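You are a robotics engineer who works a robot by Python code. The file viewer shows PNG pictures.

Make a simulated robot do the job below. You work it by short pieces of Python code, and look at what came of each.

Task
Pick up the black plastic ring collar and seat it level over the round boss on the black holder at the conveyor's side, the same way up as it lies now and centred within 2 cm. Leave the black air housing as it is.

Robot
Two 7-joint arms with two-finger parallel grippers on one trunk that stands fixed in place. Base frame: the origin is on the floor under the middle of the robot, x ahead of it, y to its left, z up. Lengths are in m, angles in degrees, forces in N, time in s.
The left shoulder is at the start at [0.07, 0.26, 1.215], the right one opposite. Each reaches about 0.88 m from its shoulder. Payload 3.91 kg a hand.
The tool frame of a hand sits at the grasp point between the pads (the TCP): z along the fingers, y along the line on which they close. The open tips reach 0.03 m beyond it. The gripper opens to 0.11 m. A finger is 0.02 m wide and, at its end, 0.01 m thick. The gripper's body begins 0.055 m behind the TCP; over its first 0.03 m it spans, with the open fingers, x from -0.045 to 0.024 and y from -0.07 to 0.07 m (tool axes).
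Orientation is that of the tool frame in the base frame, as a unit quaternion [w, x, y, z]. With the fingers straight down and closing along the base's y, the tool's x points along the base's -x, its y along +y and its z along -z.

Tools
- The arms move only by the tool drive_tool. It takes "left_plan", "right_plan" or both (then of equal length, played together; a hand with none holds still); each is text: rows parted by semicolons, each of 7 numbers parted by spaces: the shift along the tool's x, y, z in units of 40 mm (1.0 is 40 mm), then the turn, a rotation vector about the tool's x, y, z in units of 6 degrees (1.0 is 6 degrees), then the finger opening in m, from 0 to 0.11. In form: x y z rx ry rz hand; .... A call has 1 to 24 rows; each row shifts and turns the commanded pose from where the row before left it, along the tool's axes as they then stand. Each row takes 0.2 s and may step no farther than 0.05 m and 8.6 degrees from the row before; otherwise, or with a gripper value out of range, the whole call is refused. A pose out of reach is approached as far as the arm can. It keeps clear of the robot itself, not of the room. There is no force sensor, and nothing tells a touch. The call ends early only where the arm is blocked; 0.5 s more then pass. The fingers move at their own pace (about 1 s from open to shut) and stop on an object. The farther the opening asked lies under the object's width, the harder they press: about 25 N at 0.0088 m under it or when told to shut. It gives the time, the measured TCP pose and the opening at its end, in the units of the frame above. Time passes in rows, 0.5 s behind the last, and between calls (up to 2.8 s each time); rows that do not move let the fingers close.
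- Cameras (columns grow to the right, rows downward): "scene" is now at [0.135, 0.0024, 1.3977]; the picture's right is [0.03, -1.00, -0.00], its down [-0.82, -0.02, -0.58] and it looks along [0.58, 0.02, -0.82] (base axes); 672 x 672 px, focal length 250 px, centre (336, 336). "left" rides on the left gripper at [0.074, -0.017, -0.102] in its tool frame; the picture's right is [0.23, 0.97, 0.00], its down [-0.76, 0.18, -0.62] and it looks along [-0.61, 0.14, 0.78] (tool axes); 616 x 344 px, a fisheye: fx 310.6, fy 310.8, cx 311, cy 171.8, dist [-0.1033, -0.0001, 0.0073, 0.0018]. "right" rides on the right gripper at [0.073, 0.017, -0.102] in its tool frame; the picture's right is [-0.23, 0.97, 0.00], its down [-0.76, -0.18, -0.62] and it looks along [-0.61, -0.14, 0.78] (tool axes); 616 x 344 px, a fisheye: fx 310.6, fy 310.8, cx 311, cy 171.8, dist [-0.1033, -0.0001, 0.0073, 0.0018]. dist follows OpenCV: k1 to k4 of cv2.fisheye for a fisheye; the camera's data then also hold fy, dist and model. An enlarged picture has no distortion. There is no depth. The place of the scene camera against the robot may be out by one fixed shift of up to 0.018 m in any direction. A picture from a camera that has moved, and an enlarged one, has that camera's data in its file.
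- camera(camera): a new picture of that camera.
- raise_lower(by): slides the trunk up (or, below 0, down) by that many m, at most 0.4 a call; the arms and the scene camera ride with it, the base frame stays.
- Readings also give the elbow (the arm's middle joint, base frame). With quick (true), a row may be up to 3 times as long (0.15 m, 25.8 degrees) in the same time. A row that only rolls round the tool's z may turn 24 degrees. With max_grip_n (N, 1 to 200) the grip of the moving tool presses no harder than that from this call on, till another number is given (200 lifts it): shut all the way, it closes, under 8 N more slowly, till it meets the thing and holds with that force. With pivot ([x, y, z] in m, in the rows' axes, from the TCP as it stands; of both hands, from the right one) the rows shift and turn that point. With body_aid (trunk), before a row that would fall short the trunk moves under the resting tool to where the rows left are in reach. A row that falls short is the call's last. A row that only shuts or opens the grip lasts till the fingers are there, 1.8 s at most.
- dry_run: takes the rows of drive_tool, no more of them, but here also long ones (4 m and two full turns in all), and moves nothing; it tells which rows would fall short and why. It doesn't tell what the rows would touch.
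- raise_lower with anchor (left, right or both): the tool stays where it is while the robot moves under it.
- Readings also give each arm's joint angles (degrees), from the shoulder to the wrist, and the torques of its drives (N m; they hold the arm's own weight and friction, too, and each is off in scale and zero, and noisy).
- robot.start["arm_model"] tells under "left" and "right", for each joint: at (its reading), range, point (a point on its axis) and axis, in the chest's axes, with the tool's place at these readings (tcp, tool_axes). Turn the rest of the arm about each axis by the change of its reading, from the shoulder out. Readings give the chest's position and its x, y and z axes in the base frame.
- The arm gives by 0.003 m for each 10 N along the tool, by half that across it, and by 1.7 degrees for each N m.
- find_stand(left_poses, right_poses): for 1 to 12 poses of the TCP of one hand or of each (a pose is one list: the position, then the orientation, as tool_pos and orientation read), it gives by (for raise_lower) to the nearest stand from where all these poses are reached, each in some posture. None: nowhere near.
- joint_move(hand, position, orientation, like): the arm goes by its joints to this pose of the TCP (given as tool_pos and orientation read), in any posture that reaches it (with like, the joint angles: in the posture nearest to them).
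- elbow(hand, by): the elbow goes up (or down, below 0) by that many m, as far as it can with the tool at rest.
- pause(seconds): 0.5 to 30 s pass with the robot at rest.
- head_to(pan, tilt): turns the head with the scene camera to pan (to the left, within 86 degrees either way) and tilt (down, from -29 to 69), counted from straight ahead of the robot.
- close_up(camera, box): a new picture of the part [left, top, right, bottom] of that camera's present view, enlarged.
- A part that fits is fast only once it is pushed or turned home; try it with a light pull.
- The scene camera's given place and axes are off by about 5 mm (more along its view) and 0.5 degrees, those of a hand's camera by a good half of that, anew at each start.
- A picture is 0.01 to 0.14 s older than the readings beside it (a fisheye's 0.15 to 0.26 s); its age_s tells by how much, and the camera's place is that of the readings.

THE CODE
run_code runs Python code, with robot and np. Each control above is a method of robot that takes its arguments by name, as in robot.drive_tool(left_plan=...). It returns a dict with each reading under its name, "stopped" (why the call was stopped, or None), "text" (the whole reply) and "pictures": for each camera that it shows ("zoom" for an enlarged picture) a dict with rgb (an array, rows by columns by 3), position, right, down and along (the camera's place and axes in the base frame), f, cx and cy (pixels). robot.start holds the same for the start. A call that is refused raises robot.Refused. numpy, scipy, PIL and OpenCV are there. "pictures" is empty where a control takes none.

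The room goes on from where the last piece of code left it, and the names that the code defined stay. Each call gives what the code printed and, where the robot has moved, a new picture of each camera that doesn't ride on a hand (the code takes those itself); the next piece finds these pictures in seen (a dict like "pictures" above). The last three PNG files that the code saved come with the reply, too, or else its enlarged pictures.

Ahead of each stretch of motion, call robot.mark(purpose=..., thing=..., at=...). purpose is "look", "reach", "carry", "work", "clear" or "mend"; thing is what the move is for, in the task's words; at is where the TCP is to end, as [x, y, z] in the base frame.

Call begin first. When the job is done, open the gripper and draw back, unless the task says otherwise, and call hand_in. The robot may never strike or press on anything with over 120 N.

Request:
begin()

```text
The code runs in /workdir/runs/start0.
time: 0.0
left_tool_pos: [0.628, 0.0763, 1.1975]
left_orientation: [0.0, 0.0, 1.0, 0.0]
left_width: 0.1097
left_joint angles: [124.8, -15.0, -144.0, 39.5, -81.6, 68.4, 132.0]
left_joint torques: [23.81, 3.8, 1.11, -5.07, -0.01, 0.06, 0.23]
left_elbow: [0.3791, 0.1432, 1.4009]
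right_tool_pos: [0.5328, -0.3112, 1.1972]
right_orientation: [0.0, 0.0, 1.0, 0.0]
right_width: 0.1104
right_joint angles: [136.6, 30.5, -124.4, 90.2, -83.6, 38.7, 139.6]
right_joint torques: [17.66, -7.03, 5.39, -4.76, 0.1, 0.05, 0.17]
right_elbow: [0.3144, -0.4299, 1.4486]
trunk travel left (down, up): [-0.725, 0.215]
chest position: [-0.0001, 0.0002, 1.2152]
chest axes: [[1.0, 0.0, -0.0002], [0.0, 1.0, 0.0002], [0.0002, -0.0002, 1.0]]
head pan, tilt: [1.7, 54.8]
at 0 s; pictures: scene
```

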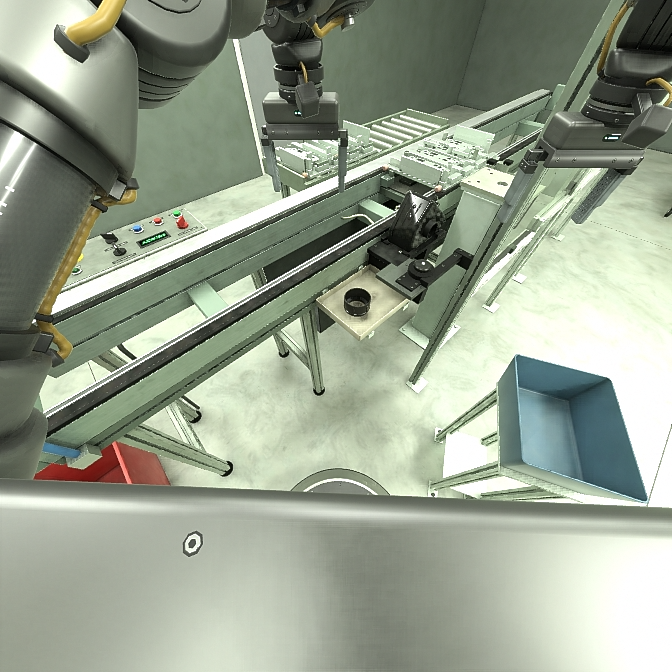

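```python
from PIL import Image
import cv2
print(robot.start.keys())
print({k:v for k,v in robot.start['pictures']['scene'].items() if k!='rgb'})
z=robot.close_up(camera="scene", box=[310,180,480,350])
Z0=z['pictures']['zoom']
print({k:v for k,v in Z0.items() if k!='rgb'}, Z0['rgb'].shape)
Image.fromarray(Z0['rgb']).save('z0.png')
L0=robot.camera(camera='left')['pictures']['left']
R0=robot.camera(camera='right')['pictures']['right']
Image.fromarray(L0['rgb']).save('l0.png')
Image.fromarray(R0['rgb']).save('r0.png')
print({k:v for k,v in L0.items() if k!='rgb'})
print({k:v for k,v in R0.items() if k!='rgb'})
print(robot.start['arm_model'])
```

```text
dict_keys(['stopped', 'text', 'time', 'left_tool_pos', 'left_orientation', 'left_width', 'left_joint angles', 'left_joint torques', 'left_elbow', 'right_tool_pos', 'right_orientation', 'right_width', 'right_joint angles', 'right_joint torques', 'right_elbow', 'trunk travel left (down, up)', 'chest position', 'chest axes', 'head pan, tilt', 'pictures', 'arm_model'])
{'position': array([0.135 , 0.0024, 1.3977]), 'right': array([ 3.050e-02, -9.995e-01, -2.000e-04]), 'down': array([-0.8169, -0.0248, -0.5763]), 'along': array([ 0.576 ,  0.0177, -0.8173]), 'f': 250.3, 'cx': 336.0, 'cy': 336.0, 'age_s': 0.115}
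{'position': array([0.135 , 0.0024, 1.3977]), 'right': array([ 3.050e-02, -9.995e-01, -2.000e-04]), 'down': array([-0.8169, -0.0248, -0.5763]), 'along': array([ 0.576 ,  0.0177, -0.8173]), 'f': 989.5, 'cx': 102.8, 'cy': 616.7, 'age_s': 0.115} (672, 672, 3)
{'position': array([0.5541, 0.0591, 1.2998]), 'right': array([-2.276e-01,  9.738e-01,  6.000e-04]), 'down': array([0.7619, 0.1777, 0.6229]), 'along': array([ 0.6064,  0.1423, -0.7823]), 'f': 310.6, 'cx': 311.0, 'cy': 171.8, 'fy': 310.8, 'dist': array([-1.033e-01, -1.000e-04,  7.300e-03,  1.800e-03]), 'model': 'fisheye', 'age_s': 0.189}
{'position': array([ 0.4604, -0.2973,  1.3018]), 'right': array([2.255e-01, 9.743e-01, 7.000e-04]), 'down': array([ 0.7618, -0.1769,  0.6232]), 'along': array([ 0.6073, -0.14  , -0.7821]), 'f': 310.6, 'cx': 311.0, 'cy': 171.8, 'fy': 310.8, 'dist': array([-1.033e-01, -1.000e-04,  7.300e-03,  1.800e-03]), 'model': 'fisheye', 'age_s': 0.242}
{'left': {'at': [124.75, -15.03, -144.0, 39.49, -81.64, 68.45, 131.97], 'range': [[-66.0, 170.0], [-23.0, 147.0], [-147.0, 147.0], [2.0, 144.0], [-84.0, 84.0], [-115.0, 115.0], [-172.0, 172.0]], 'point': [[0.0698, 0.188, 0.0001], [0.0698, 0.2603, 0.0], [0.1598, 0.2309, 0.0626], [0.3804, 0.1446, 0.1851], [0.5797, 0.0228, 0.2017], [0.6279, 0.0764, 0.1732], [0.628, 0.0764, 0.1182]], 'axis': [[0.0, -1.0, 0.0002], [-0.5702, 0.0001, 0.8215], [-0.7934, 0.2593, -0.5507], [0.5076, 0.7812, -0.3634], [-0.2453, -0.2733, -0.9301], [-0.7435, 0.6688, -0.0005], [-0.0005, 0.0003, 1.0]], 'slides': [False, False, False, False, False, False, False], 'tcp': [0.628, 0.0764, -0.0168], 'tool_axes': [[-1.0, 0.0001, -0.0005], [0.0001, 1.0, -0.0003], [0.0005, -0.0003, -1.0]]}, 'right': {'at': [136.56, 30.51, -124.41, 90.17, -83.65, 38.71, 139.61], 'range': [[-66.0, 170.0], [-23.0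, 147.0], [-147.0, 147.0], [2.0, 144.0], [-84.0, 84.0], [-115.0, 115.0], [-172.0, 172.0]], 'point': [[0.0698, -0.1876, 0.0001], [0.0698, -0.26, 0.0001], [0.137, -0.3176, 0.0712], [0.3155, -0.43, 0.2343], [0.4956, -0.2804, 0.2337], [0.5326, -0.3118, 0.1732], [0.5326, -0.3118, 0.1182]], 'axis': [[0.0, -1.0, 0.0002], [0.7263, -0.0001, -0.6874], [0.5922, -0.5076, 0.6258], [-0.402, 0.487, 0.7754], [0.5942, -0.5055, 0.6256], [0.6479, 0.7617, 0.0001], [0.0002, 0.0, -1.0]], 'slides': [False, False, False, False, False, False, False], 'tcp': [0.5326, -0.3118, -0.0168], 'tool_axes': [[-1.0, -0.0001, -0.0002], [-0.0001, 1.0, 0.0], [0.0002, 0.0, -1.0]]}}
at 0 s; pictures: z0.png, l0.png, r0.png
```

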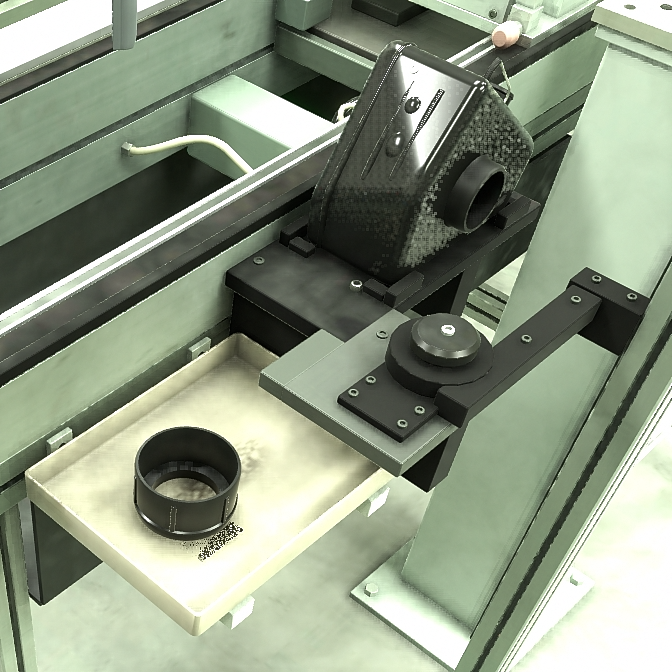

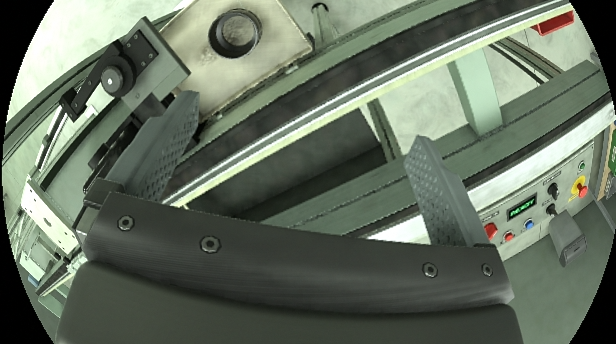

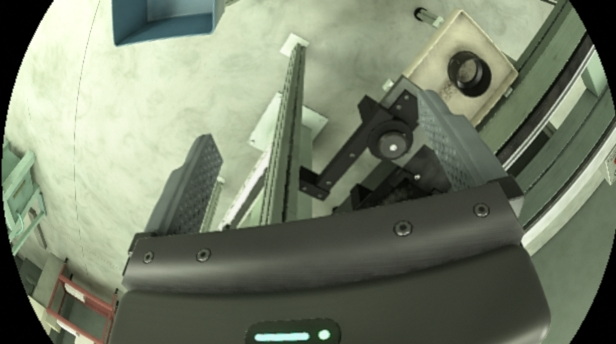

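```python
def zoom(cam, box, name):
    p=robot.close_up(camera=cam, box=box)['pictures']['zoom']
    Image.fromarray(p['rgb']).save(name)
    print(name,{k:v for k,v in p.items() if k!='rgb'}, p['rgb'].shape)
    return p
ZL1=zoom('left',[190,0,290,80],'zl1.png')
ZR1=zoom('right',[420,30,520,120],'zr1.png')
ZS1=zoom('scene',[330,275,386,331],'zs1.png')
```

```text
zl1.png {'position': array([0.5541, 0.0591, 1.2998]), 'right': array([-2.276e-01,  9.738e-01,  6.000e-04]), 'down': array([0.7619, 0.1777, 0.6229]), 'along': array([ 0.6064,  0.1423, -0.7823]), 'f': 1441.0, 'cx': 717.5, 'cy': 1039.1, 'age_s': 0.189} (616, 616, 3)
zr1.png {'position': array([ 0.4604, -0.2973,  1.3018]), 'right': array([2.255e-01, 9.743e-01, 7.000e-04]), 'down': array([ 0.7618, -0.1769,  0.6232]), 'along': array([ 0.6073, -0.14  , -0.7821]), 'f': 986.3, 'cx': -371.2, 'cy': 730.7, 'age_s': 0.242} (616, 616, 3)
zs1.png {'position': array([0.135 , 0.0024, 1.3977]), 'right': array([ 3.050e-02, -9.995e-01, -2.000e-04]), 'down': array([-0.8169, -0.0248, -0.5763]), 'along': array([ 0.576 ,  0.0177, -0.8173]), 'f': 3003.8, 'cx': 72.0, 'cy': 732.0, 'age_s': 0.115} (672, 672, 3)
at 0 s; pictures: zl1.png, zr1.png, zs1.png
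```

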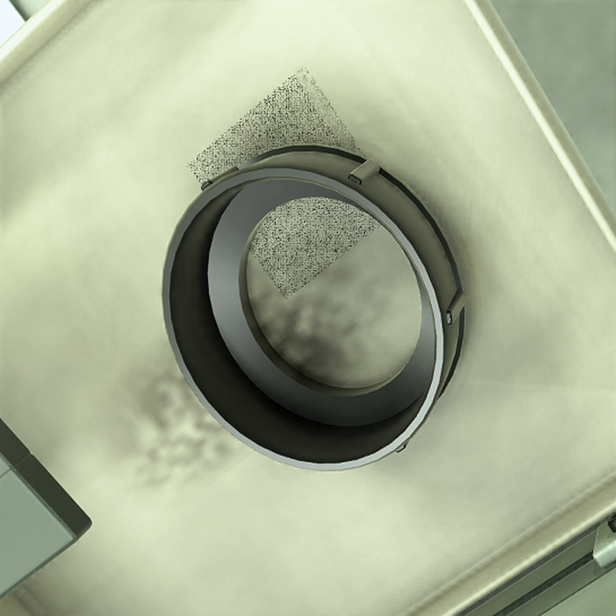

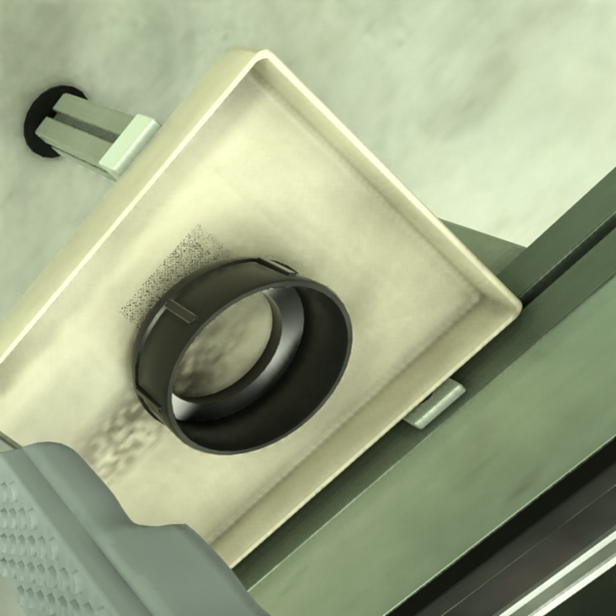

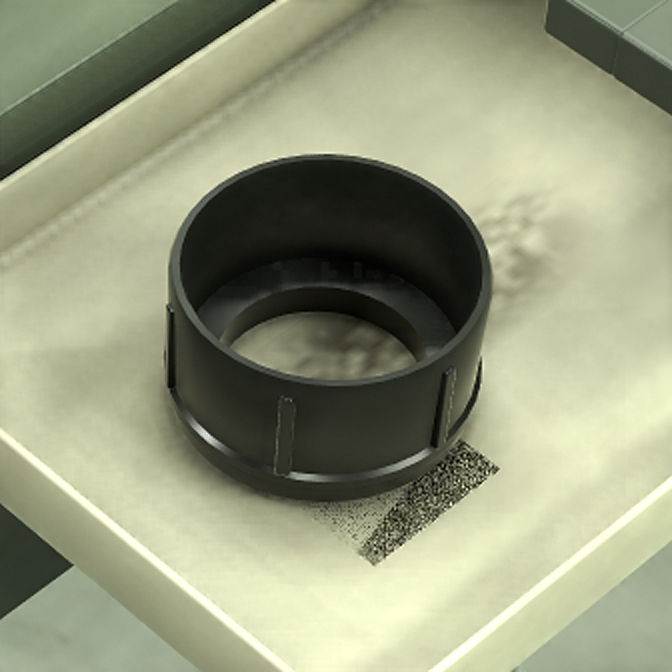

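```python
ZL2=zoom('left',[65,30,165,120],'zl2.png')
ZR2=zoom('right',[345,95,445,185],'zr2.png')
ZS2=zoom('scene',[394,242,450,298],'zs2.png')
```

```text
zl2.png {'position': array([0.5541, 0.0591, 1.2998]), 'right': array([-2.276e-01,  9.738e-01,  6.000e-04]), 'down': array([0.7619, 0.1777, 0.6229]), 'along': array([ 0.6064,  0.1423, -0.7823]), 'f': 722.9, 'cx': 999.3, 'cy': 663.6, 'age_s': 0.189} (616, 616, 3)
zr2.png {'position': array([ 0.4604, -0.2973,  1.3018]), 'right': array([2.255e-01, 9.743e-01, 7.000e-04]), 'down': array([ 0.7618, -0.1769,  0.6232]), 'along': array([ 0.6073, -0.14  , -0.7821]), 'f': 1637.3, 'cx': -180.4, 'cy': 497.6, 'age_s': 0.242} (616, 616, 3)
zs2.png {'position': array([0.135 , 0.0024, 1.3977]), 'right': array([ 3.050e-02, -9.995e-01, -2.000e-04]), 'down': array([-0.8169, -0.0248, -0.5763]), 'along': array([ 0.576 ,  0.0177, -0.8173]), 'f': 3003.8, 'cx': -696.0, 'cy': 1128.0, 'age_s': 0.115} (672, 672, 3)
at 0 s; pictures: zl2.png, zr2.png, zs2.png
```

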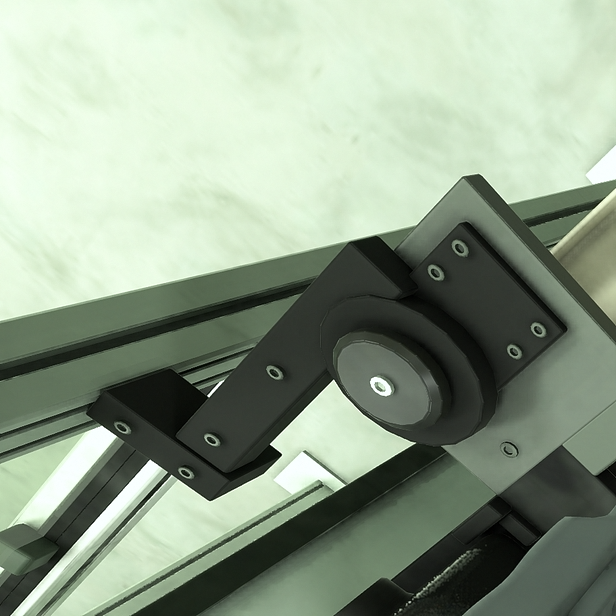

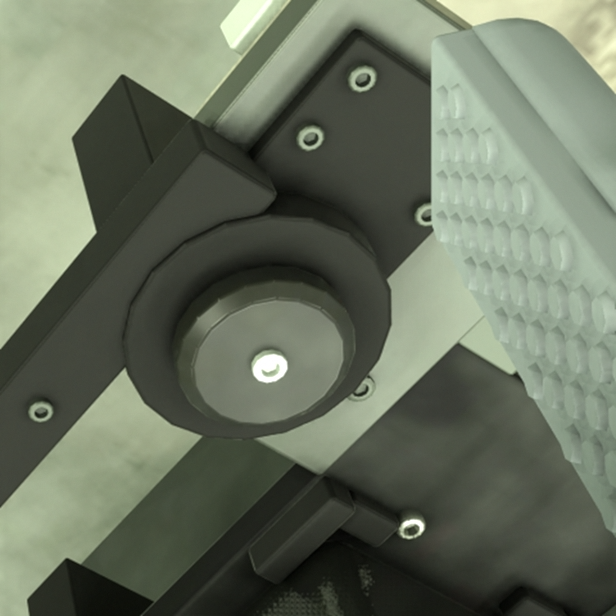

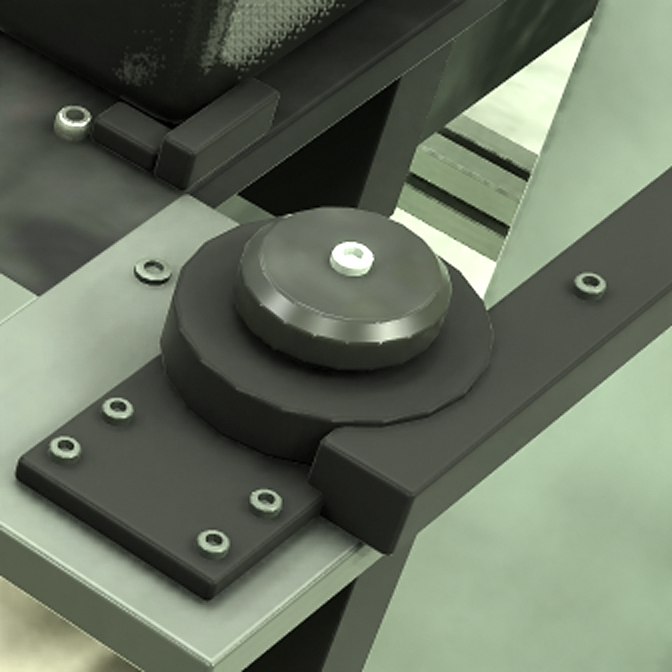

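```python
from scipy.optimize import least_squares
from scipy.spatial.transform import Rotation as Rot
def ray(P,u,v):
    d=P['along']+P['right']*(u-P['cx'])/P['f']+P['down']*(v-P['cy'])/P.get('fy',P['f'])
    return np.array(P['position']), d/np.linalg.norm(d)
def proj(P,X):
    d=np.atleast_2d(X)-P['position']
    z=d@P['along']
    return np.stack([P['cx']+P['f']*(d@P['right'])/z, P['cy']+P.get('fy',P['f'])*(d@P['down'])/z],-1)
def tri(obs):
    A=np.zeros((3,3));b=np.zeros(3);rs=[]
    for P,u,v in obs:
        o,d=ray(P,u,v);M=np.eye(3)-np.outer(d,d);A+=M;b+=M@o;rs.append((o,M))
    X=np.linalg.solve(A,b)
    return X,[round(np.linalg.norm(M@(X-o))*1000,1) for o,M in rs]
pts={'boss':[(ZL2,380,386),(ZR2,269,367),(ZS2,352,254)],
 'bar':[(ZL2,274,373),(ZR2,40,411),(ZS2,590,283)],
 's1':[(ZL2,459,248),(ZR2,362,79),(ZS2,213,540)],
 's2':[(ZL2,435,273),(ZR2,310,138),(ZS2,265,498)],
 's3':[(ZL2,514,352),(ZR2,427,215),(ZS2,117,407)],
 's5':[(ZL2,509,450),(ZR2,361,388),(ZS2,153,269)]}
for k,o in pts.items():
    print(k,tri(o), 'hands', tri(o[:2]))
```

```text
boss (array([ 0.74604652, -0.23274779,  0.91365344]), [np.float64(3.9), np.float64(2.1), np.float64(5.5)]) hands (array([ 0.74772079, -0.23064862,  0.9098611 ]), [np.float64(0.5), np.float64(0.5)])
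bar (array([ 0.75971384, -0.29950812,  0.89585524]), [np.float64(3.8), np.float64(2.8), np.float64(6.0)]) hands (array([ 0.76130521, -0.29722267,  0.89276363]), [np.float64(0.9), np.float64(0.9)])
s1 (array([ 0.6779856 , -0.19696972,  0.88244098]), [np.float64(3.9), np.float64(1.3), np.float64(5.0)]) hands (array([ 0.67921139, -0.194795  ,  0.878736  ]), [np.float64(0.2), np.float64(0.2)])
s2 (array([ 0.69284068, -0.21161832,  0.88247842]), [np.float64(3.9), np.float64(1.6), np.float64(5.1)]) hands (array([ 0.6941867 , -0.20948496,  0.87864018]), [np.float64(0.0), np.float64(0.0)])
s3 (array([ 0.72550554, -0.17949356,  0.88176502]), [np.float64(4.2), np.float64(1.5), np.float64(5.3)]) hands (array([ 0.72718314, -0.17711122,  0.87758361]), [np.float64(0.1), np.float64(0.1)])
s5 (array([ 0.79028369, -0.19799944,  0.87302642]), [np.float64(4.7), np.float64(2.2), np.float64(6.3)]) hands (array([ 0.79265561, -0.19527126,  0.86857957]), [np.float64(0.3), np.float64(0.3)])
at 0 s; pictures: none, as the robot has not moved
```

```python
# scene shift
Xs={k:tri(o[:2])[0] for k,o in pts.items()}
def shifted(P,s):
    Q=dict(P);Q['position']=P['position']+s;return Q
def res(s):
    return np.concatenate([proj(shifted(ZS2,s),Xs[k])[0]-np.array(o[2][1:]) for k,o in pts.items()]+[s*100])
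r=least_squares(res,np.zeros(3));print(r.x,r.fun.round(1))
sshift=r.x
def circ(c,rad,n=360):
    t=np.linspace(0,2*np.pi,n,endpoint=False)
    return np.stack([c[0]+rad*np.cos(t),c[1]+rad*np.sin(t),np.full(n,c[2])],-1)
def onplane(P,u,v,z):
    o,d=ray(P,u,v);return o+d*(z-o[2])/d[2]
def fitc(obs,x0,fix=None):
    def res(p):
        out=[]
        for P,uv in obs:
            for u,v in uv:
                X=onplane(P,u,v,p[2]);out.append(np.hypot(X[0]-p[0],X[1]-p[1])-p[3])
        return np.array(out)*1000
    r=least_squares(res,x0);return r.x,r.fun.round(1)
rimL=[(163,290),(176,226),(215,184),(270,167),(330,175),(390,213),(430,270),(445,340),(434,405),(395,452),(330,471),(260,452),(200,400),(172,345)]
rimR=[(164,400),(178,355),(215,309),(260,284),(300,278),(338,296),(353,335),(340,380),(300,424),(260,446),(220,454),(180,440)]
rimS=[(169,268),(190,208),(250,166),(330,154),(410,169),(470,212),(492,275),(470,334),(410,374),(330,385),(250,371),(190,327)]
ZS1s=shifted(ZS1,sshift);ZS2s=shifted(ZS2,sshift)
print(fitc([(ZL1,rimL),(ZR1,rimR)],[0.63,-0.05,0.85,0.035]))
print(fitc([(ZL1,rimL),(ZR1,rimR),(ZS1s,rimS)],[0.63,-0.05,0.85,0.035]))
```

```text
[ 0.00029191  0.00787885 -0.00481055] [ 1.1  1.3 -2.  -2.6  3.2 -0.2  2.4  0.4  0.3  0.9 -5.6  0.2  0.   0.8
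 -0.5]
(array([ 0.68375059, -0.03877141,  0.82344123,  0.04208107]), array([-0.1,  0.8,  0.8,  0.6,  1. ,  1.2,  1. ,  0.1,  0.3,  0.1, -0.4,
       -0.6, -0.4, -0.4,  0.5, -1.1, -0.9, -1.2, -1.1, -1.3, -0.4,  0.2,
       -0.3, -0.2,  0.6,  1.1]))
(array([ 0.6833313 , -0.03933765,  0.82602769,  0.04184738]), array([-1.2, -0. ,  0.3,  0.6,  1.4,  2. ,  2. ,  1.2,  1.3,  0.7, -0.3,
       -1.2, -1.4, -1.5,  1.2,  0. ,  0.2, -0.3, -0.5, -1.3, -1. , -0.8,
       -1.4, -1.2,  0.1,  1.3, -0.6, -0.1,  0.5,  0.6,  1.7,  1.7,  0.4,
       -0.2, -1.1, -2. , -0.6, -0.4]))
at 0 s; pictures: none, as the robot has not moved
```

```python
# inner hole top edge / bottom edge
holeL=[(247,270),(255,228),(280,204),(315,197),(355,208),(400,245),(420,300),(418,350),(395,380),(355,389),(300,372),(262,325)]
print('hole bottom (L)',[ (z,fitc([(ZL1,[(247,270),(395,380),(355,389),(300,372),(262,325),(418,350)])],[0.68,-0.04,z,0.03])[0].round(4)) for z in (0.78,)])
def fit_fixed_z(P,uv,z):
    X=np.array([onplane(P,u,v,z) for u,v in uv])
    r=least_squares(lambda p:np.hypot(X[:,0]-p[0],X[:,1]-p[1])-p[2],[X[:,0].mean(),X[:,1].mean(),0.03])
    return r.x.round(4), np.abs(r.fun).max().round(4)
for P,uv in [(ZL1,rimL),(ZR1,rimR),(ZS1s,rimS)]: print('rim',fit_fixed_z(P,uv,0.825))
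for z in (0.77,0.775,0.78,0.785,0.79):
    print(z,'hole L',fit_fixed_z(ZL1,[(247,270),(255,228),(395,380),(355,389),(300,372),(262,325),(418,350)],z),
     'botS',fit_fixed_z(ZS1s,[(180,437),(215,472),(270,496),(325,501),(390,490),(445,456),(472,415)],z))
bossTopR=[(191,362),(200,332),(232,305),(275,297),(320,308),(343,345),(335,385),(305,414),(265,423),(215,408)]
bossTopS=[(259,255),(275,226),(310,210),(350,207),(400,217),(433,245),(440,275),(422,304),(380,320),(335,320),(285,299)]
bossTopL=[(337,365),(350,343),(375,342),(405,360),(426,390),(428,410),(412,425),(380,420),(350,397)]
print('boss top',fitc([(ZR2,bossTopR),(ZS2s,bossTopS),(ZL2,bossTopL)],[0.747,-0.23,0.905,0.025]))
flR=[(124,340),(130,310),(152,271),(190,240),(240,218),(290,213),(345,230),(380,270),(391,315),(380,360),(340,405),(290,431),(235,438),(180,425),(140,390)]
flS=[(161,335),(175,280),(205,243),(185,378),(235,408),(300,424),(375,424),(440,405),(480,370),(494,335),(485,300)]
flL=[(321,330),(335,305),(365,295),(410,305),(455,345),(480,390),(480,420),(455,443)]
print('flange',fitc([(ZR2,flR),(ZS2s,flS),(ZL2,flL)],[0.747,-0.23,0.89,0.04]))
bigR=[(173,350),(185,315),(215,290),(260,281),(300,283),(340,305),(355,345),(345,385),(178,385),(205,415)]
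print('boss outer', [ (z,fit_fixed_z(ZR2,bigR,z)) for z in (0.895,0.9,0.905)])
bigS=[(238,275),(250,305),(285,330),(335,342),(390,341),(435,318),(452,285)]
print('boss outer S', [ (z,fit_fixed_z(ZS2s,bigS,z)) for z in (0.895,0.9,0.905)])
botS=[(237,305),(260,340),(300,362),(345,370),(400,363),(440,338)]
print('boss bottom S', [ (z,fit_fixed_z(ZS2s,botS,z)) for z in (0.88,0.885,0.89,0.895)])
```

```text
hole bottom (L) [(0.78, array([0.5541, 0.0591, 1.2998, 0.    ]))]
rim (array([ 0.6826, -0.0382,  0.0422]), np.float64(0.0005))
rim (array([ 0.6839, -0.0399,  0.0416]), np.float64(0.0007))
rim (array([ 0.6855, -0.04  ,  0.0419]), np.float64(0.0008))
0.77 hole L (array([ 0.6839, -0.0391,  0.0304]), np.float64(0.0007)) botS (array([ 0.6957, -0.0401,  0.0439]), np.float64(0.0004))
0.775 hole L (array([ 0.6827, -0.0382,  0.0301]), np.float64(0.0007)) botS (array([ 0.6912, -0.0397,  0.0435]), np.float64(0.0004))
0.78 hole L (array([ 0.6814, -0.0373,  0.0298]), np.float64(0.0007)) botS (array([ 0.6867, -0.0393,  0.0432]), np.float64(0.0004))
0.785 hole L (array([ 0.6802, -0.0364,  0.0295]), np.float64(0.0007)) botS (array([ 0.6822, -0.0389,  0.0428]), np.float64(0.0004))
0.79 hole L (array([ 0.679 , -0.0354,  0.0292]), np.float64(0.0007)) botS (array([ 0.6777, -0.0385,  0.0425]), np.float64(0.0004))
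boss top (array([ 0.74756658, -0.23072143,  0.90756176,  0.02214584]), array([-0.1,  1.4,  1.7,  0.4,  0.1, -0.5,  0.3,  0.7, -0.8, -2. ,  0.3,
       -0.6, -0.7, -0. ,  1.8,  0.8, -0.5, -1.1, -0.7,  0.7,  1.1, -1. ,
       -1. , -0.3, -0.8, -0.8, -0.1,  0.5,  0.8,  0.4]))
flange (array([ 0.74814436, -0.22984318,  0.88926073,  0.03990237]), array([-0.5, -0.6, -0.4, -0.8, -0.6, -0.5, -0.8, -1.5, -0.7,  0.5,  0.7,
        0.7, -0.1, -0.7, -1.2,  3.2, -0.9, -0.4,  5.1,  3.8,  1.1, -1.2,
       -1.5, -0.5,  1.6,  2.7,  1.1,  0.2, -0.2, -0. , -3.2, -2.7, -1.6,
       -0.2]))
boss outer [(0.895, (array([ 0.7533, -0.2297,  0.027 ]), np.float64(0.0018))), (0.9, (array([ 0.7497, -0.2305,  0.0266]), np.float64(0.0018))), (0.905, (array([ 0.7461, -0.2313,  0.0263]), np.float64(0.0017)))]
boss outer S [(0.895, (array([ 0.7591, -0.2335,  0.027 ]), np.float64(0.001))), (0.9, (array([ 0.7528, -0.2311,  0.0268]), np.float64(0.001))), (0.905, (array([ 0.7466, -0.2286,  0.0265]), np.float64(0.001)))]
boss bottom S [(0.88, (array([ 0.7668, -0.2384,  0.0269]), np.float64(0.0007))), (0.885, (array([ 0.7607, -0.236 ,  0.0266]), np.float64(0.0007))), (0.89, (array([ 0.7545, -0.2336,  0.0263]), np.float64(0.0007))), (0.895, (array([ 0.7483, -0.2312,  0.0261]), np.float64(0.0006)))]
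at 0 s; pictures: none, as the robot has not moved
```

```python
ZS3=zoom('scene',[380,90,620,330],'zs3.png')
ZL3=zoom('left',[60,0,340,200],'zl3.png')
ZR3=zoom('right',[260,0,540,230],'zr3.png')
```

```text
zs3.png {'position': array([0.135 , 0.0024, 1.3977]), 'right': array([ 3.050e-02, -9.995e-01, -2.000e-04]), 'down': array([-0.8169, -0.0248, -0.5763]), 'along': array([ 0.576 ,  0.0177, -0.8173]), 'f': 700.9, 'cx': -123.2, 'cy': 688.8, 'age_s': 0.115} (672, 672, 3)
zl3.png {'position': array([0.5541, 0.0591, 1.2998]), 'right': array([-2.276e-01,  9.738e-01,  6.000e-04]), 'down': array([0.7619, 0.1777, 0.6229]), 'along': array([ 0.6064,  0.1423, -0.7823]), 'f': 357.8, 'cx': 576.8, 'cy': 481.0, 'age_s': 0.189} (616, 616, 3)
zr3.png {'position': array([ 0.4604, -0.2973,  1.3018]), 'right': array([2.255e-01, 9.743e-01, 7.000e-04]), 'down': array([ 0.7618, -0.1769,  0.6232]), 'along': array([ 0.6073, -0.14  , -0.7821]), 'f': 410.9, 'cx': 79.6, 'cy': 455.3, 'age_s': 0.242} (616, 616, 3)
at 0 s; pictures: zs3.png, zl3.png, zr3.png
```

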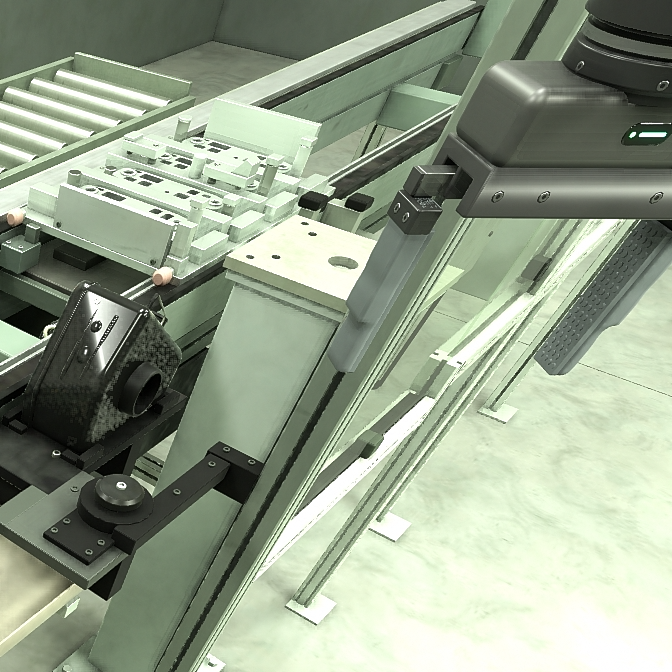

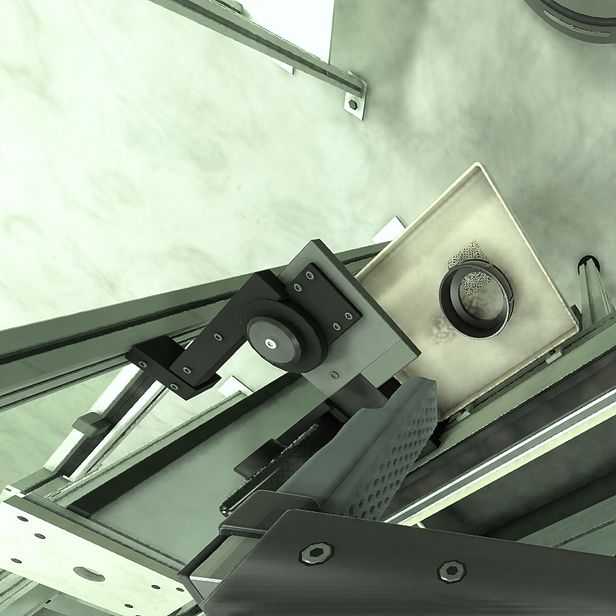

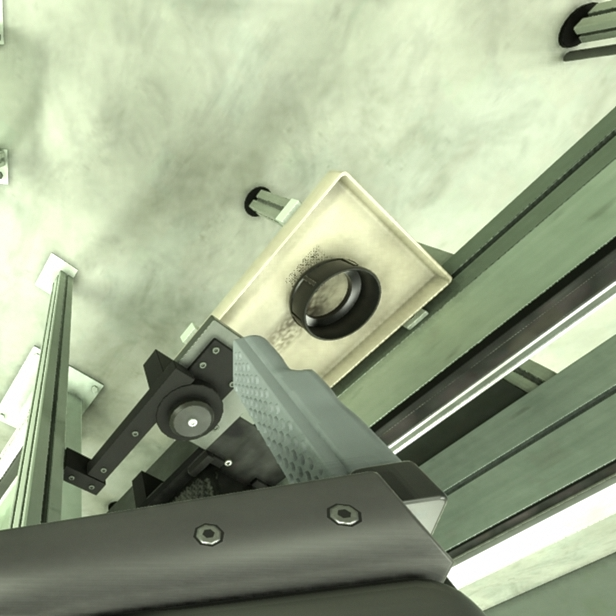

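```python
Z0s=shifted(Z0,sshift);ZS3s=shifted(ZS3,sshift)
print('tray near corner',tri([(ZL3,478,163),(ZR3,344,172),(Z0s,195,615)]))
print('tray left corner',tri([(ZL3,580,331),(ZR3,452,279),(Z0s,27,473)]))
print('plate near corner',tri([(ZL3,313,239),(ZR3,212,317),(Z0s,401,464)]))
print('plate left corner',tri([(ZL3,420,354),(Z0s,260,373)]))
print('post foot',onplane(ZR3,57,272,0.0), onplane(shifted(robot.start['pictures']['scene'],sshift),417,385,0))
print('bracket screws',tri([(ZL2,122,428),(Z0s,632,296)]),tri([(ZL2,186,473),(Z0s,596,278)]))
print('block by housing',tri([(ZR2,333,483),(ZS2s,193,152)]),tri([(ZR2,250,555),(ZS2s,279,92)]))
print('screw',tri([(ZR2,412,526),(ZS2s,73,115)]))
# ribs
for uv in [(355,179),(450,317),(204,186),(402,448)]:
    X=onplane(ZL1,*uv,0.818);print('rib',np.degrees(np.arctan2(X[1]+0.0382,X[0]-0.6826)).round(1), np.hypot(X[1]+0.0382,X[0]-0.6826).round(4))
for uv in [(287,400),(451,370),(170,307)]:
    X=onplane(ZS1s,*uv,0.818);print('ribS',np.degrees(np.arctan2(X[1]+0.04,X[0]-0.6855)).round(1), np.hypot(X[1]+0.04,X[0]-0.6855).round(4))
# rail: near upper edge, from two views, as planes
def plane(P,a,b):
    o,d1=ray(P,*a);_,d2=ray(P,*b);n=np.cross(d1,d2);n/=np.linalg.norm(n);return n,n@o
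def line(p1,p2):
    out=[]
    for y in (0.15,0.05,-0.05,-0.15):
        A=np.array([p1[0],p2[0],[0,1,0]]);out.append(np.linalg.solve(A,[p1[1],p2[1],y]).round(3))
    return out
print('rail white strip',line(plane(Z0s,(0,322),(330,131)),plane(ZL3,(390,522),(616,396))))
print('rail lower edge of dark band',line(plane(Z0s,(0,381),(280,215)),plane(ZL3,(440,452),(616,340))))
```

```text
tray near corner (array([ 0.55279199, -0.04582046,  0.80433035]), [np.float64(1.7), np.float64(1.6), np.float64(1.9)])
tray left corner (array([0.6903779 , 0.0919604 , 0.80389754]), [np.float64(3.6), np.float64(0.5), np.float64(3.2)])
plate near corner (array([ 0.64823913, -0.19290926,  0.86493339]), [np.float64(0.8), np.float64(1.8), np.float64(2.1)])
plate left corner (array([ 0.74257355, -0.09276788,  0.86730023]), [np.float64(2.0), np.float64(2.0)])
post foot [ 0.77360345 -0.43811308  0.        ] [ 0.77312346 -0.45483142  0.        ]
bracket screws (array([ 0.81599298, -0.39395539,  0.89232789]), [np.float64(0.3), np.float64(0.3)]) (array([ 0.83865877, -0.37103633,  0.89217858]), [np.float64(0.2), np.float64(0.2)])
block by housing (array([ 0.81774657, -0.2077223 ,  0.88517285]), [np.float64(1.9), np.float64(1.9)]) (array([ 0.84448273, -0.23534909,  0.88431499]), [np.float64(2.8), np.float64(2.8)])
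screw (array([ 0.84990693, -0.18102521,  0.87445268]), [np.float64(0.3), np.float64(0.3)])
rib 166.2 0.0425
rib 105.0 0.0426
rib -132.4 0.0438
rib 44.5 0.0436
ribS 164.3 0.0418
ribS -133.1 0.0421
ribS 102.4 0.0424
rail white strip [array([0.73 , 0.15 , 0.891]), array([0.831, 0.05 , 0.891]), array([ 0.931, -0.05 ,  0.891]), array([ 1.031, -0.15 ,  0.891])]
rail lower edge of dark band [array([0.639, 0.15 , 0.904]), array([0.746, 0.05 , 0.898]), array([ 0.853, -0.05 ,  0.891]), array([ 0.96 , -0.15 ,  0.884])]
at 0 s; pictures: none, as the robot has not moved
```

```python
R0m=np.diag([-1.,1,-1])
def ori(psi,th): return Rot.from_euler('z',psi,degrees=True)*Rot.from_euler('y',-th,degrees=True)*Rot.from_matrix(R0m)
def q2R(q): return Rot.from_quat([q[1],q[2],q[3],q[0]])
def R2q(R): q=R.as_quat();return [float(q[3]),float(q[0]),float(q[1]),float(q[2])]
def rows(p,R,way):
    out=[]
    for p2,R2,w in way:
        d=R.inv().apply(np.array(p2)-p)/0.04; rv=np.degrees((R.inv()*R2).as_rotvec())/6
        out.append(' '.join('%.4f'%x for x in list(d)+list(rv)+[w]));p,R=np.array(p2),R2
    return '; '.join(out)
def slerp(Ra,Rb,s): return Ra*Rot.from_rotvec((Ra.inv()*Rb).as_rotvec()*s)
def lin(p,R,p2,R2,n,w): return [(p+(p2-p)*s,slerp(R,R2,s),w) for s in np.linspace(0,1,n+1)[1:]]
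p0=np.array(robot.start['right_tool_pos']);Rs=q2R(robot.start['right_orientation'])
ring=np.array([0.6835,-0.039,0.825]);boss=np.array([0.7477,-0.2306,0.89])
for th in (15,20,25,30,35):
    Rg=ori(-15,th);zt=Rg.apply([0,0,1])
    g=ring+[0,0,-0.016]-0.010*zt; pre=g-0.08*zt
    pl=boss+[0,0,0.045-0.016]-0.010*zt
    way=lin(p0,Rs,pre,Rg,6,0.11)+lin(pre,Rg,g,Rg,2,0.11)+lin(g,Rg,g+[0,0,0.15],Rg,3,0.11)+lin(g+[0,0,0.15],Rg,pl+[0,0,0.04],Rg,4,0.11)+[(pl,Rg,0.11)]
    r=robot.dry_run(right_plan=rows(p0,Rs,way));print(th,r['text'])
```

```text
15 right hand would fall short: row 6, 11, 12 (row 6: the arm would meet the other arm; short by 0.009 m and 0.0 degrees; another posture of the arm reaches the last pose; with body_aid the robot looks for a place from which the rows are in reach)
20 right hand would fall short: row 10, 11, 12 (row 10: the arm would meet the other arm; short by 0.024 m and 0.0 degrees; another posture of the arm reaches the last pose; with body_aid the robot looks for a place from which the rows are in reach)
25 right hand would fall short: row 11 (row 11: the arm would meet the other arm; short by 0.036 m and 0.0 degrees; another posture of the arm reaches the last pose; with body_aid the robot looks for a place from which the rows are in reach)
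30 right hand would fall short: row 4, 5, 6 (row 4: joint 5, 7 at its end (1 is at the shoulder); short by 0.047 m and 4.0 degrees; another posture of the arm reaches the last pose; with body_aid the robot looks for a place from which the rows are in reach)
35 right hand would fall short: row 3, 4, 5, 6 (row 3: joint 5, 7 at its end (1 is at the shoulder); short by 0.006 m and 1.0 degrees; another posture of the arm reaches the last pose; with body_aid the robot looks for a place from which the rows are in reach)
at 0 s; pictures: scene
```

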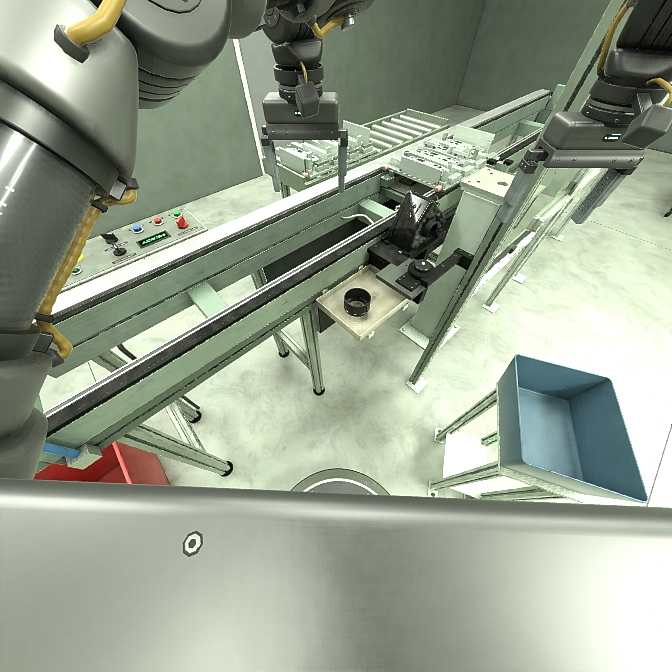

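```python
from scipy.interpolate import CubicSpline
def spline(P,n,ease=False):
    P=np.array(P);d=np.r_[0,np.cumsum(np.linalg.norm(np.diff(P,axis=0),axis=1))]
    cs=CubicSpline(d,P,bc_type='natural');t=np.linspace(0,d[-1],400);Q=cs(t)
    a=np.r_[0,np.cumsum(np.linalg.norm(np.diff(Q,axis=0),axis=1))]
    s=np.linspace(0,1,n+1)[1:]
    if ease: s=0.6*s+0.4*(3*s**2-2*s**3)
    return np.array([[np.interp(x*a[-1],a,Q[:,k]) for k in range(3)] for x in s]),s
for psi in (-10,-15):
  for th in (15,18,21,24,27):
    Rg=ori(psi,th);zt=Rg.apply([0,0,1])
    g=ring+[0,0,-0.016]-0.010*zt; pre=g-0.07*zt
    pl=boss+[0,0,0.045-0.016]-0.010*zt
    way=lin(p0,Rs,pre,Rg,7,0.11)+lin(pre,Rg,g,Rg,2,0.11)
    Q,s=spline([g,g+[-0.003,-0.003,0.04],g+[-0.005,-0.03,0.11],g+[0.02,-0.11,0.155],pl+[0,0,0.04]],10)
    way+=[(q,Rg,0.11) for q in Q]+[(pl,Rg,0.11)]
    r=robot.dry_run(right_plan=rows(p0,Rs,way));print(psi,th,r['text'])
print(r.keys())
```

```text
-10 15 every row is in reach
-10 18 every row is in reach
-10 21 every row is in reach
-10 24 every row is in reach
-10 27 every row is in reach
-15 15 right hand would fall short: row 7 (row 7: the arm would meet the other arm; short by 0.007 m and 0.0 degrees; another posture of the arm reaches the last pose; with body_aid the robot looks for a place from which the rows are in reach)
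-15 18 every row is in reach
-15 21 every row is in reach
-15 24 every row is in reach
-15 27 every row is in reach
dict_keys(['stopped', 'text', 'every row is in reach', 'pictures'])
at 0 s; pictures: scene
```

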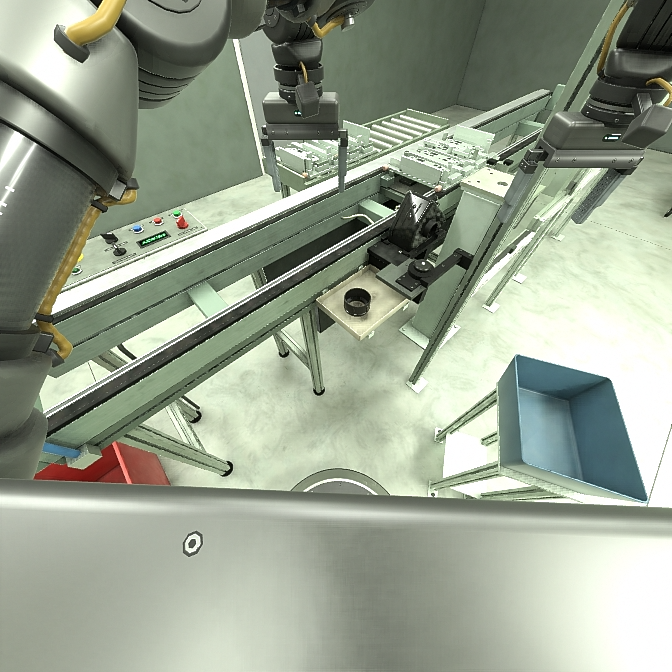

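```python
Rg=ori(-10,22);zt=Rg.apply([0,0,1])
g=ring+[0,0,-0.016]-0.010*zt; pre=g-0.07*zt
Q,s=spline([p0,[0.585,-0.165,1.045],[0.632,-0.062,0.935],pre],13,ease=True)
way=[(q,slerp(Rs,Rg,min(1,x*1.1)),0.11) for q,x in zip(Q,s)]
print(np.linalg.norm(np.diff(np.vstack([p0,Q]),axis=0),axis=1).round(3))
plan=rows(p0,Rs,way)
d=robot.dry_run(right_plan=plan);print(d['text'])
if 'every row is in reach' in d['text']:
    robot.mark(purpose='reach',thing='black plastic ring collar',at=[float(x) for x in g])
    r=robot.drive_tool(right_plan=plan);print(r['text'])
    pc,Rc=pre.copy(),Rg
    print(pre,R2q(Rg))
    R1=robot.camera(camera='right')['pictures']['right'];Image.fromarray(R1['rgb']).save('r1.png')
```

```text
[0.023 0.028 0.033 0.036 0.039 0.04  0.04  0.04  0.039 0.036 0.033 0.028
 0.023]
every row is in reach
time: 3.2
left_tool_pos: [0.6281, 0.0761, 1.1974]
left_orientation: [0.0, 0.0, 1.0, 0.0]
left_width: 0.1097
left_joint angles: [124.9, -15.3, -144.9, 39.4, -81.1, 69.4, 132.1]
left_joint torques: [23.21, 3.9, 1.28, -4.71, 0.14, 0.12, 0.24]
left_elbow: [0.3811, 0.1448, 1.3991]
right_tool_pos: [0.6535, -0.0354, 0.884]
right_orientation: [0.188, 0.085, 0.978, -0.016]
right_width: 0.1104
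right_joint angles: [90.0, -3.0, -110.1, 62.8, -67.1, -12.3, 167.0]
right_joint torques: [24.21, -0.62, 4.97, -1.43, 0.26, -0.32, 0.32]
right_elbow: [0.4447, -0.2134, 1.2039]
right joints allow a turn about the tool's z of: [20.0, -360.0]
trunk travel left (down, up): [-0.725, 0.215]
chest position: [-0.0003, -0.0002, 1.2134]
chest axes: [[1.0, 0.0, -0.0001], [0.0, 1.0, 0.0002], [0.0001, -0.0002, 1.0]]
head pan, tilt: [1.7, 54.8]
[ 0.65398676 -0.03379602  0.88317471] [0.19008290954232632, 0.08555444627467285, 0.9778917956532961, -0.016630099714977236]
at 3 s; pictures: scene, r1.png
```

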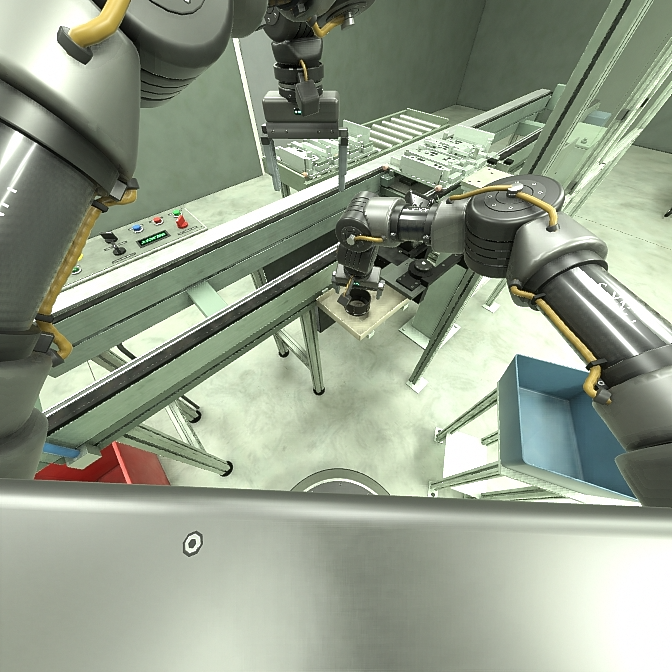

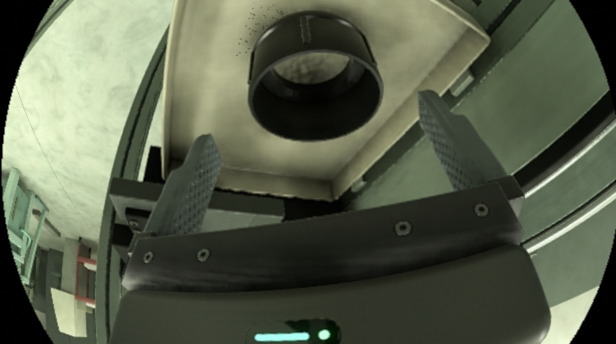

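```python
ZR4=zoom('right',[230,0,400,160],'zr4.png')
def overlay(P,circs,name):
    im=np.ascontiguousarray(P['rgb']).copy()
    for c,rad,col in circs:
        for u,v in proj(P,circ(c,rad,90)):
            cv2.circle(im,(int(round(u)),int(round(v))),1,col,-1)
    Image.fromarray(im).save(name)
overlay(ZR4,[(ring,0.042,(255,0,0)),(ring-[0,0,0.045],0.043,(0,255,255)),(ring-[0,0,0.045],0.03,(255,255,0))],'zr4o.png')
```

```text
zr4.png {'position': array([ 5.513e-01, -7.000e-04,  9.532e-01]), 'right': array([0.3754, 0.9228, 0.0866]), 'down': array([ 0.4373, -0.2588,  0.8613]), 'along': array([ 0.8172, -0.2854, -0.5007]), 'f': 924.4, 'cx': 292.0, 'cy': 637.8, 'age_s': 0.243} (616, 616, 3)
at 3 s; pictures: zr4.png, zr4o.png
```

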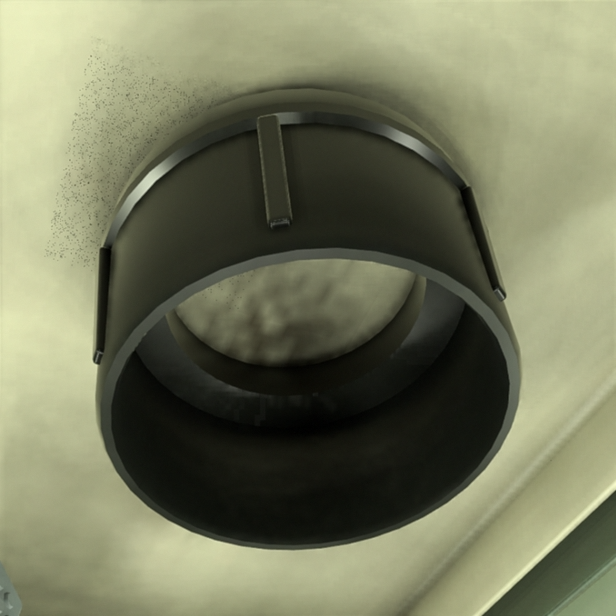

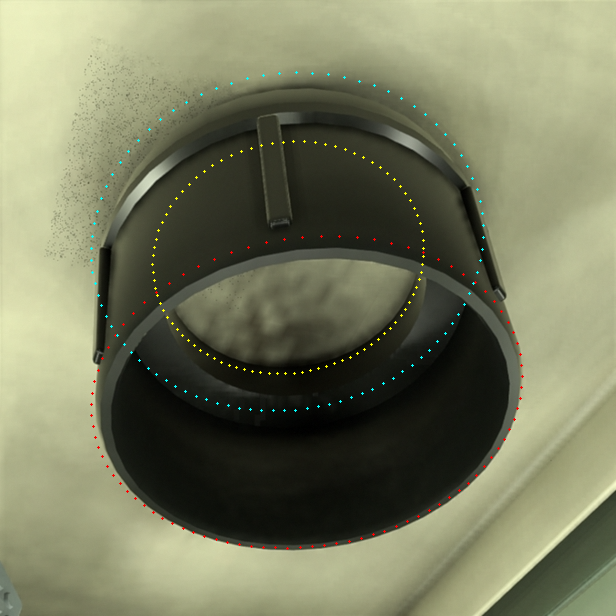

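```python
rim4=[(101,410),(112,362),(150,314),(210,273),(270,253),(330,248),(400,256),(460,283),(505,327),(520,380),(506,437),(460,493),(390,532),(300,548),(220,541),(150,505),(112,460)]
print(fitc([(ZR4,rim4),(ZR1,rimR)],[0.68,-0.04,0.825,0.042]))
print(fitc([(ZR4,rim4),(ZL1,rimL)],[0.68,-0.04,0.825,0.042]))
print(fitc([(ZR4,rim4),(ZR1,rimR),(ZL1,rimL)],[0.68,-0.04,0.825,0.042]))
for z in (0.821,0.823,0.825,0.827): print(z,fit_fixed_z(ZR4,rim4,z))
bot4=[(125,185),(160,140),(210,107),(260,92),(310,88),(360,95),(410,118),(450,155)]
hole4=[(177,315),(200,341),(240,361),(290,367),(340,357),(385,326),(410,290)]
for z in (0.776,0.778,0.78,0.782,0.784): print(z,fit_fixed_z(ZR4,bot4,z),fit_fixed_z(ZR4,hole4,z))
```

```text
(array([ 0.68484699, -0.03921286,  0.82469472,  0.04143243]), array([-0.7, -0.5, -0.7, -0.5, -0.4, -0.6, -0.4, -0.3,  0.1,  0.3,  0.4,
        0.9,  0.9, -0. ,  0.2, -0.8, -0.7,  1.1,  0.4,  1.1,  1. ,  1. ,
        0.2,  0.3, -0. , -1.2, -1.4, -0.4,  0.8]))
(array([ 0.68230612, -0.03793018,  0.82750864,  0.04111664]), array([-0.7, -0.5, -0.8, -0.6, -0.7, -1. , -1. , -1.1, -0.8, -0.8, -0.7,
       -0.3, -0.1, -0.8, -0.3, -1. , -0.8,  0.5,  1.3,  1.1,  0.9,  1.2,
        1.5,  1.4,  0.6,  1. ,  0.9,  0.6,  0.3,  0.4,  0.3]))
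(array([ 0.68374494, -0.03889063,  0.82536468,  0.04155389]), array([-1.2, -1.1, -1.4, -1.2, -1.1, -1.4, -1.1, -1. , -0.4, -0.1,  0.2,
        0.8,  1. ,  0.1,  0.2, -0.9, -1. ,  1.7,  0.5,  0.7,  0.1, -0.1,
       -1. , -0.7, -0.6, -1.2, -0.9,  0.4,  1.6, -0.2,  1. ,  1.2,  1.3,
        1.9,  2.3,  2.1,  1. ,  1. ,  0.5, -0.4, -0.9, -0.8, -0.7]))
0.821 (array([ 0.6893, -0.0399,  0.0425]), np.float64(0.0004))
0.823 (array([ 0.6872, -0.0394,  0.0419]), np.float64(0.0004))
0.825 (array([ 0.6851, -0.0388,  0.0412]), np.float64(0.0004))
0.827 (array([ 0.683 , -0.0382,  0.0406]), np.float64(0.0004))
0.776 (array([ 0.6877, -0.0395,  0.0421]), np.float64(0.0002)) (array([ 0.6866, -0.0393,  0.029 ]), np.float64(0.0003))
0.778 (array([ 0.6862, -0.039 ,  0.0416]), np.float64(0.0002)) (array([ 0.6851, -0.0389,  0.0287]), np.float64(0.0003))
0.78 (array([ 0.6846, -0.0386,  0.0412]), np.float64(0.0002)) (array([ 0.6836, -0.0384,  0.0284]), np.float64(0.0003))
0.782 (array([ 0.6831, -0.0382,  0.0407]), np.float64(0.0002)) (array([ 0.682, -0.038,  0.028]), np.float64(0.0003))
0.784 (array([ 0.6815, -0.0377,  0.0402]), np.float64(0.0002)) (array([ 0.6805, -0.0375,  0.0277]), np.float64(0.0003))
at 3 s; pictures: none, as the robot has not moved
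```

```python
ring=np.array([0.6848,-0.039,0.825])
g=ring+[0,0,-0.012]-0.010*zt
start=(pc+np.array(r['right_tool_pos']))/2
way=[(start+(g-start)*s,Rg,0.11) for s in (0.3,0.62,0.87,1.0)]+[(g,Rg,0.0)]
robot.mark(purpose='reach',thing='black plastic ring collar',at=[float(x) for x in g])
r=robot.drive_tool(right_plan=rows(start,Rg,way),max_grip_n=25);print(r['text']);print(g)
pc=g.copy()
R2=robot.camera(camera='right')['pictures']['right'];Image.fromarray(R2['rgb']).save('r2.png')
ZR5=zoom('right',[190,30,450,260],'zr5.png')
ZS5=zoom('scene',[315,250,405,340],'zs5.png')
```

```text
time: 5.6
left_tool_pos: [0.6282, 0.0763, 1.1973]
left_orientation: [0.0, 0.0, 1.0, 0.0]
left_width: 0.1097
left_joint angles: [124.5, -15.0, -143.6, 39.3, -81.9, 68.0, 131.8]
left_joint torques: [24.17, 3.96, 1.08, -4.69, -0.02, 0.06, 0.26]
left_elbow: [0.3807, 0.1454, 1.3987]
right_tool_pos: [0.6801, -0.0374, 0.8224]
right_orientation: [0.188, 0.085, 0.978, -0.016]
right_width: 0.0843
right_joint angles: [80.5, -6.8, -108.0, 43.9, -61.4, -14.1, 152.1]
right_joint torques: [23.76, -2.39, 3.68, -1.68, 0.5, -0.09, 0.18]
right_elbow: [0.4348, -0.186, 1.1439]
right joints allow a turn about the tool's z of: [170.0, -350.0]
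trunk travel left (down, up): [-0.725, 0.215]
chest position: [0.0001, 0.0008, 1.216]
chest axes: [[1.0, 0.0, -0.0001], [0.0, 1.0, 0.0], [0.0001, 0.0, 1.0]]
head pan, tilt: [1.7, 54.8]
[ 0.68111085 -0.0383495   0.82227184]
zr5.png {'position': array([ 0.5813, -0.005 ,  0.8919]), 'right': array([0.3744, 0.9234, 0.0842]), 'down': array([ 0.437 , -0.2558,  0.8624]), 'along': array([ 0.8178, -0.286 , -0.4994]), 'f': 602.2, 'cx': 281.9, 'cy': 379.9, 'age_s': 0.254} (616, 616, 3)
zs5.png {'position': array([0.1349, 0.0026, 1.3992]), 'right': array([ 0.0305, -0.9995,  0.    ]), 'down': array([-0.8168, -0.0249, -0.5763]), 'along': array([ 0.576 ,  0.0176, -0.8172]), 'f': 1869.0, 'cx': 156.8, 'cy': 642.1, 'age_s': 0.128} (672, 672, 3)
at 6 s; pictures: scene, r2.png, zr5.png, zs5.png
```

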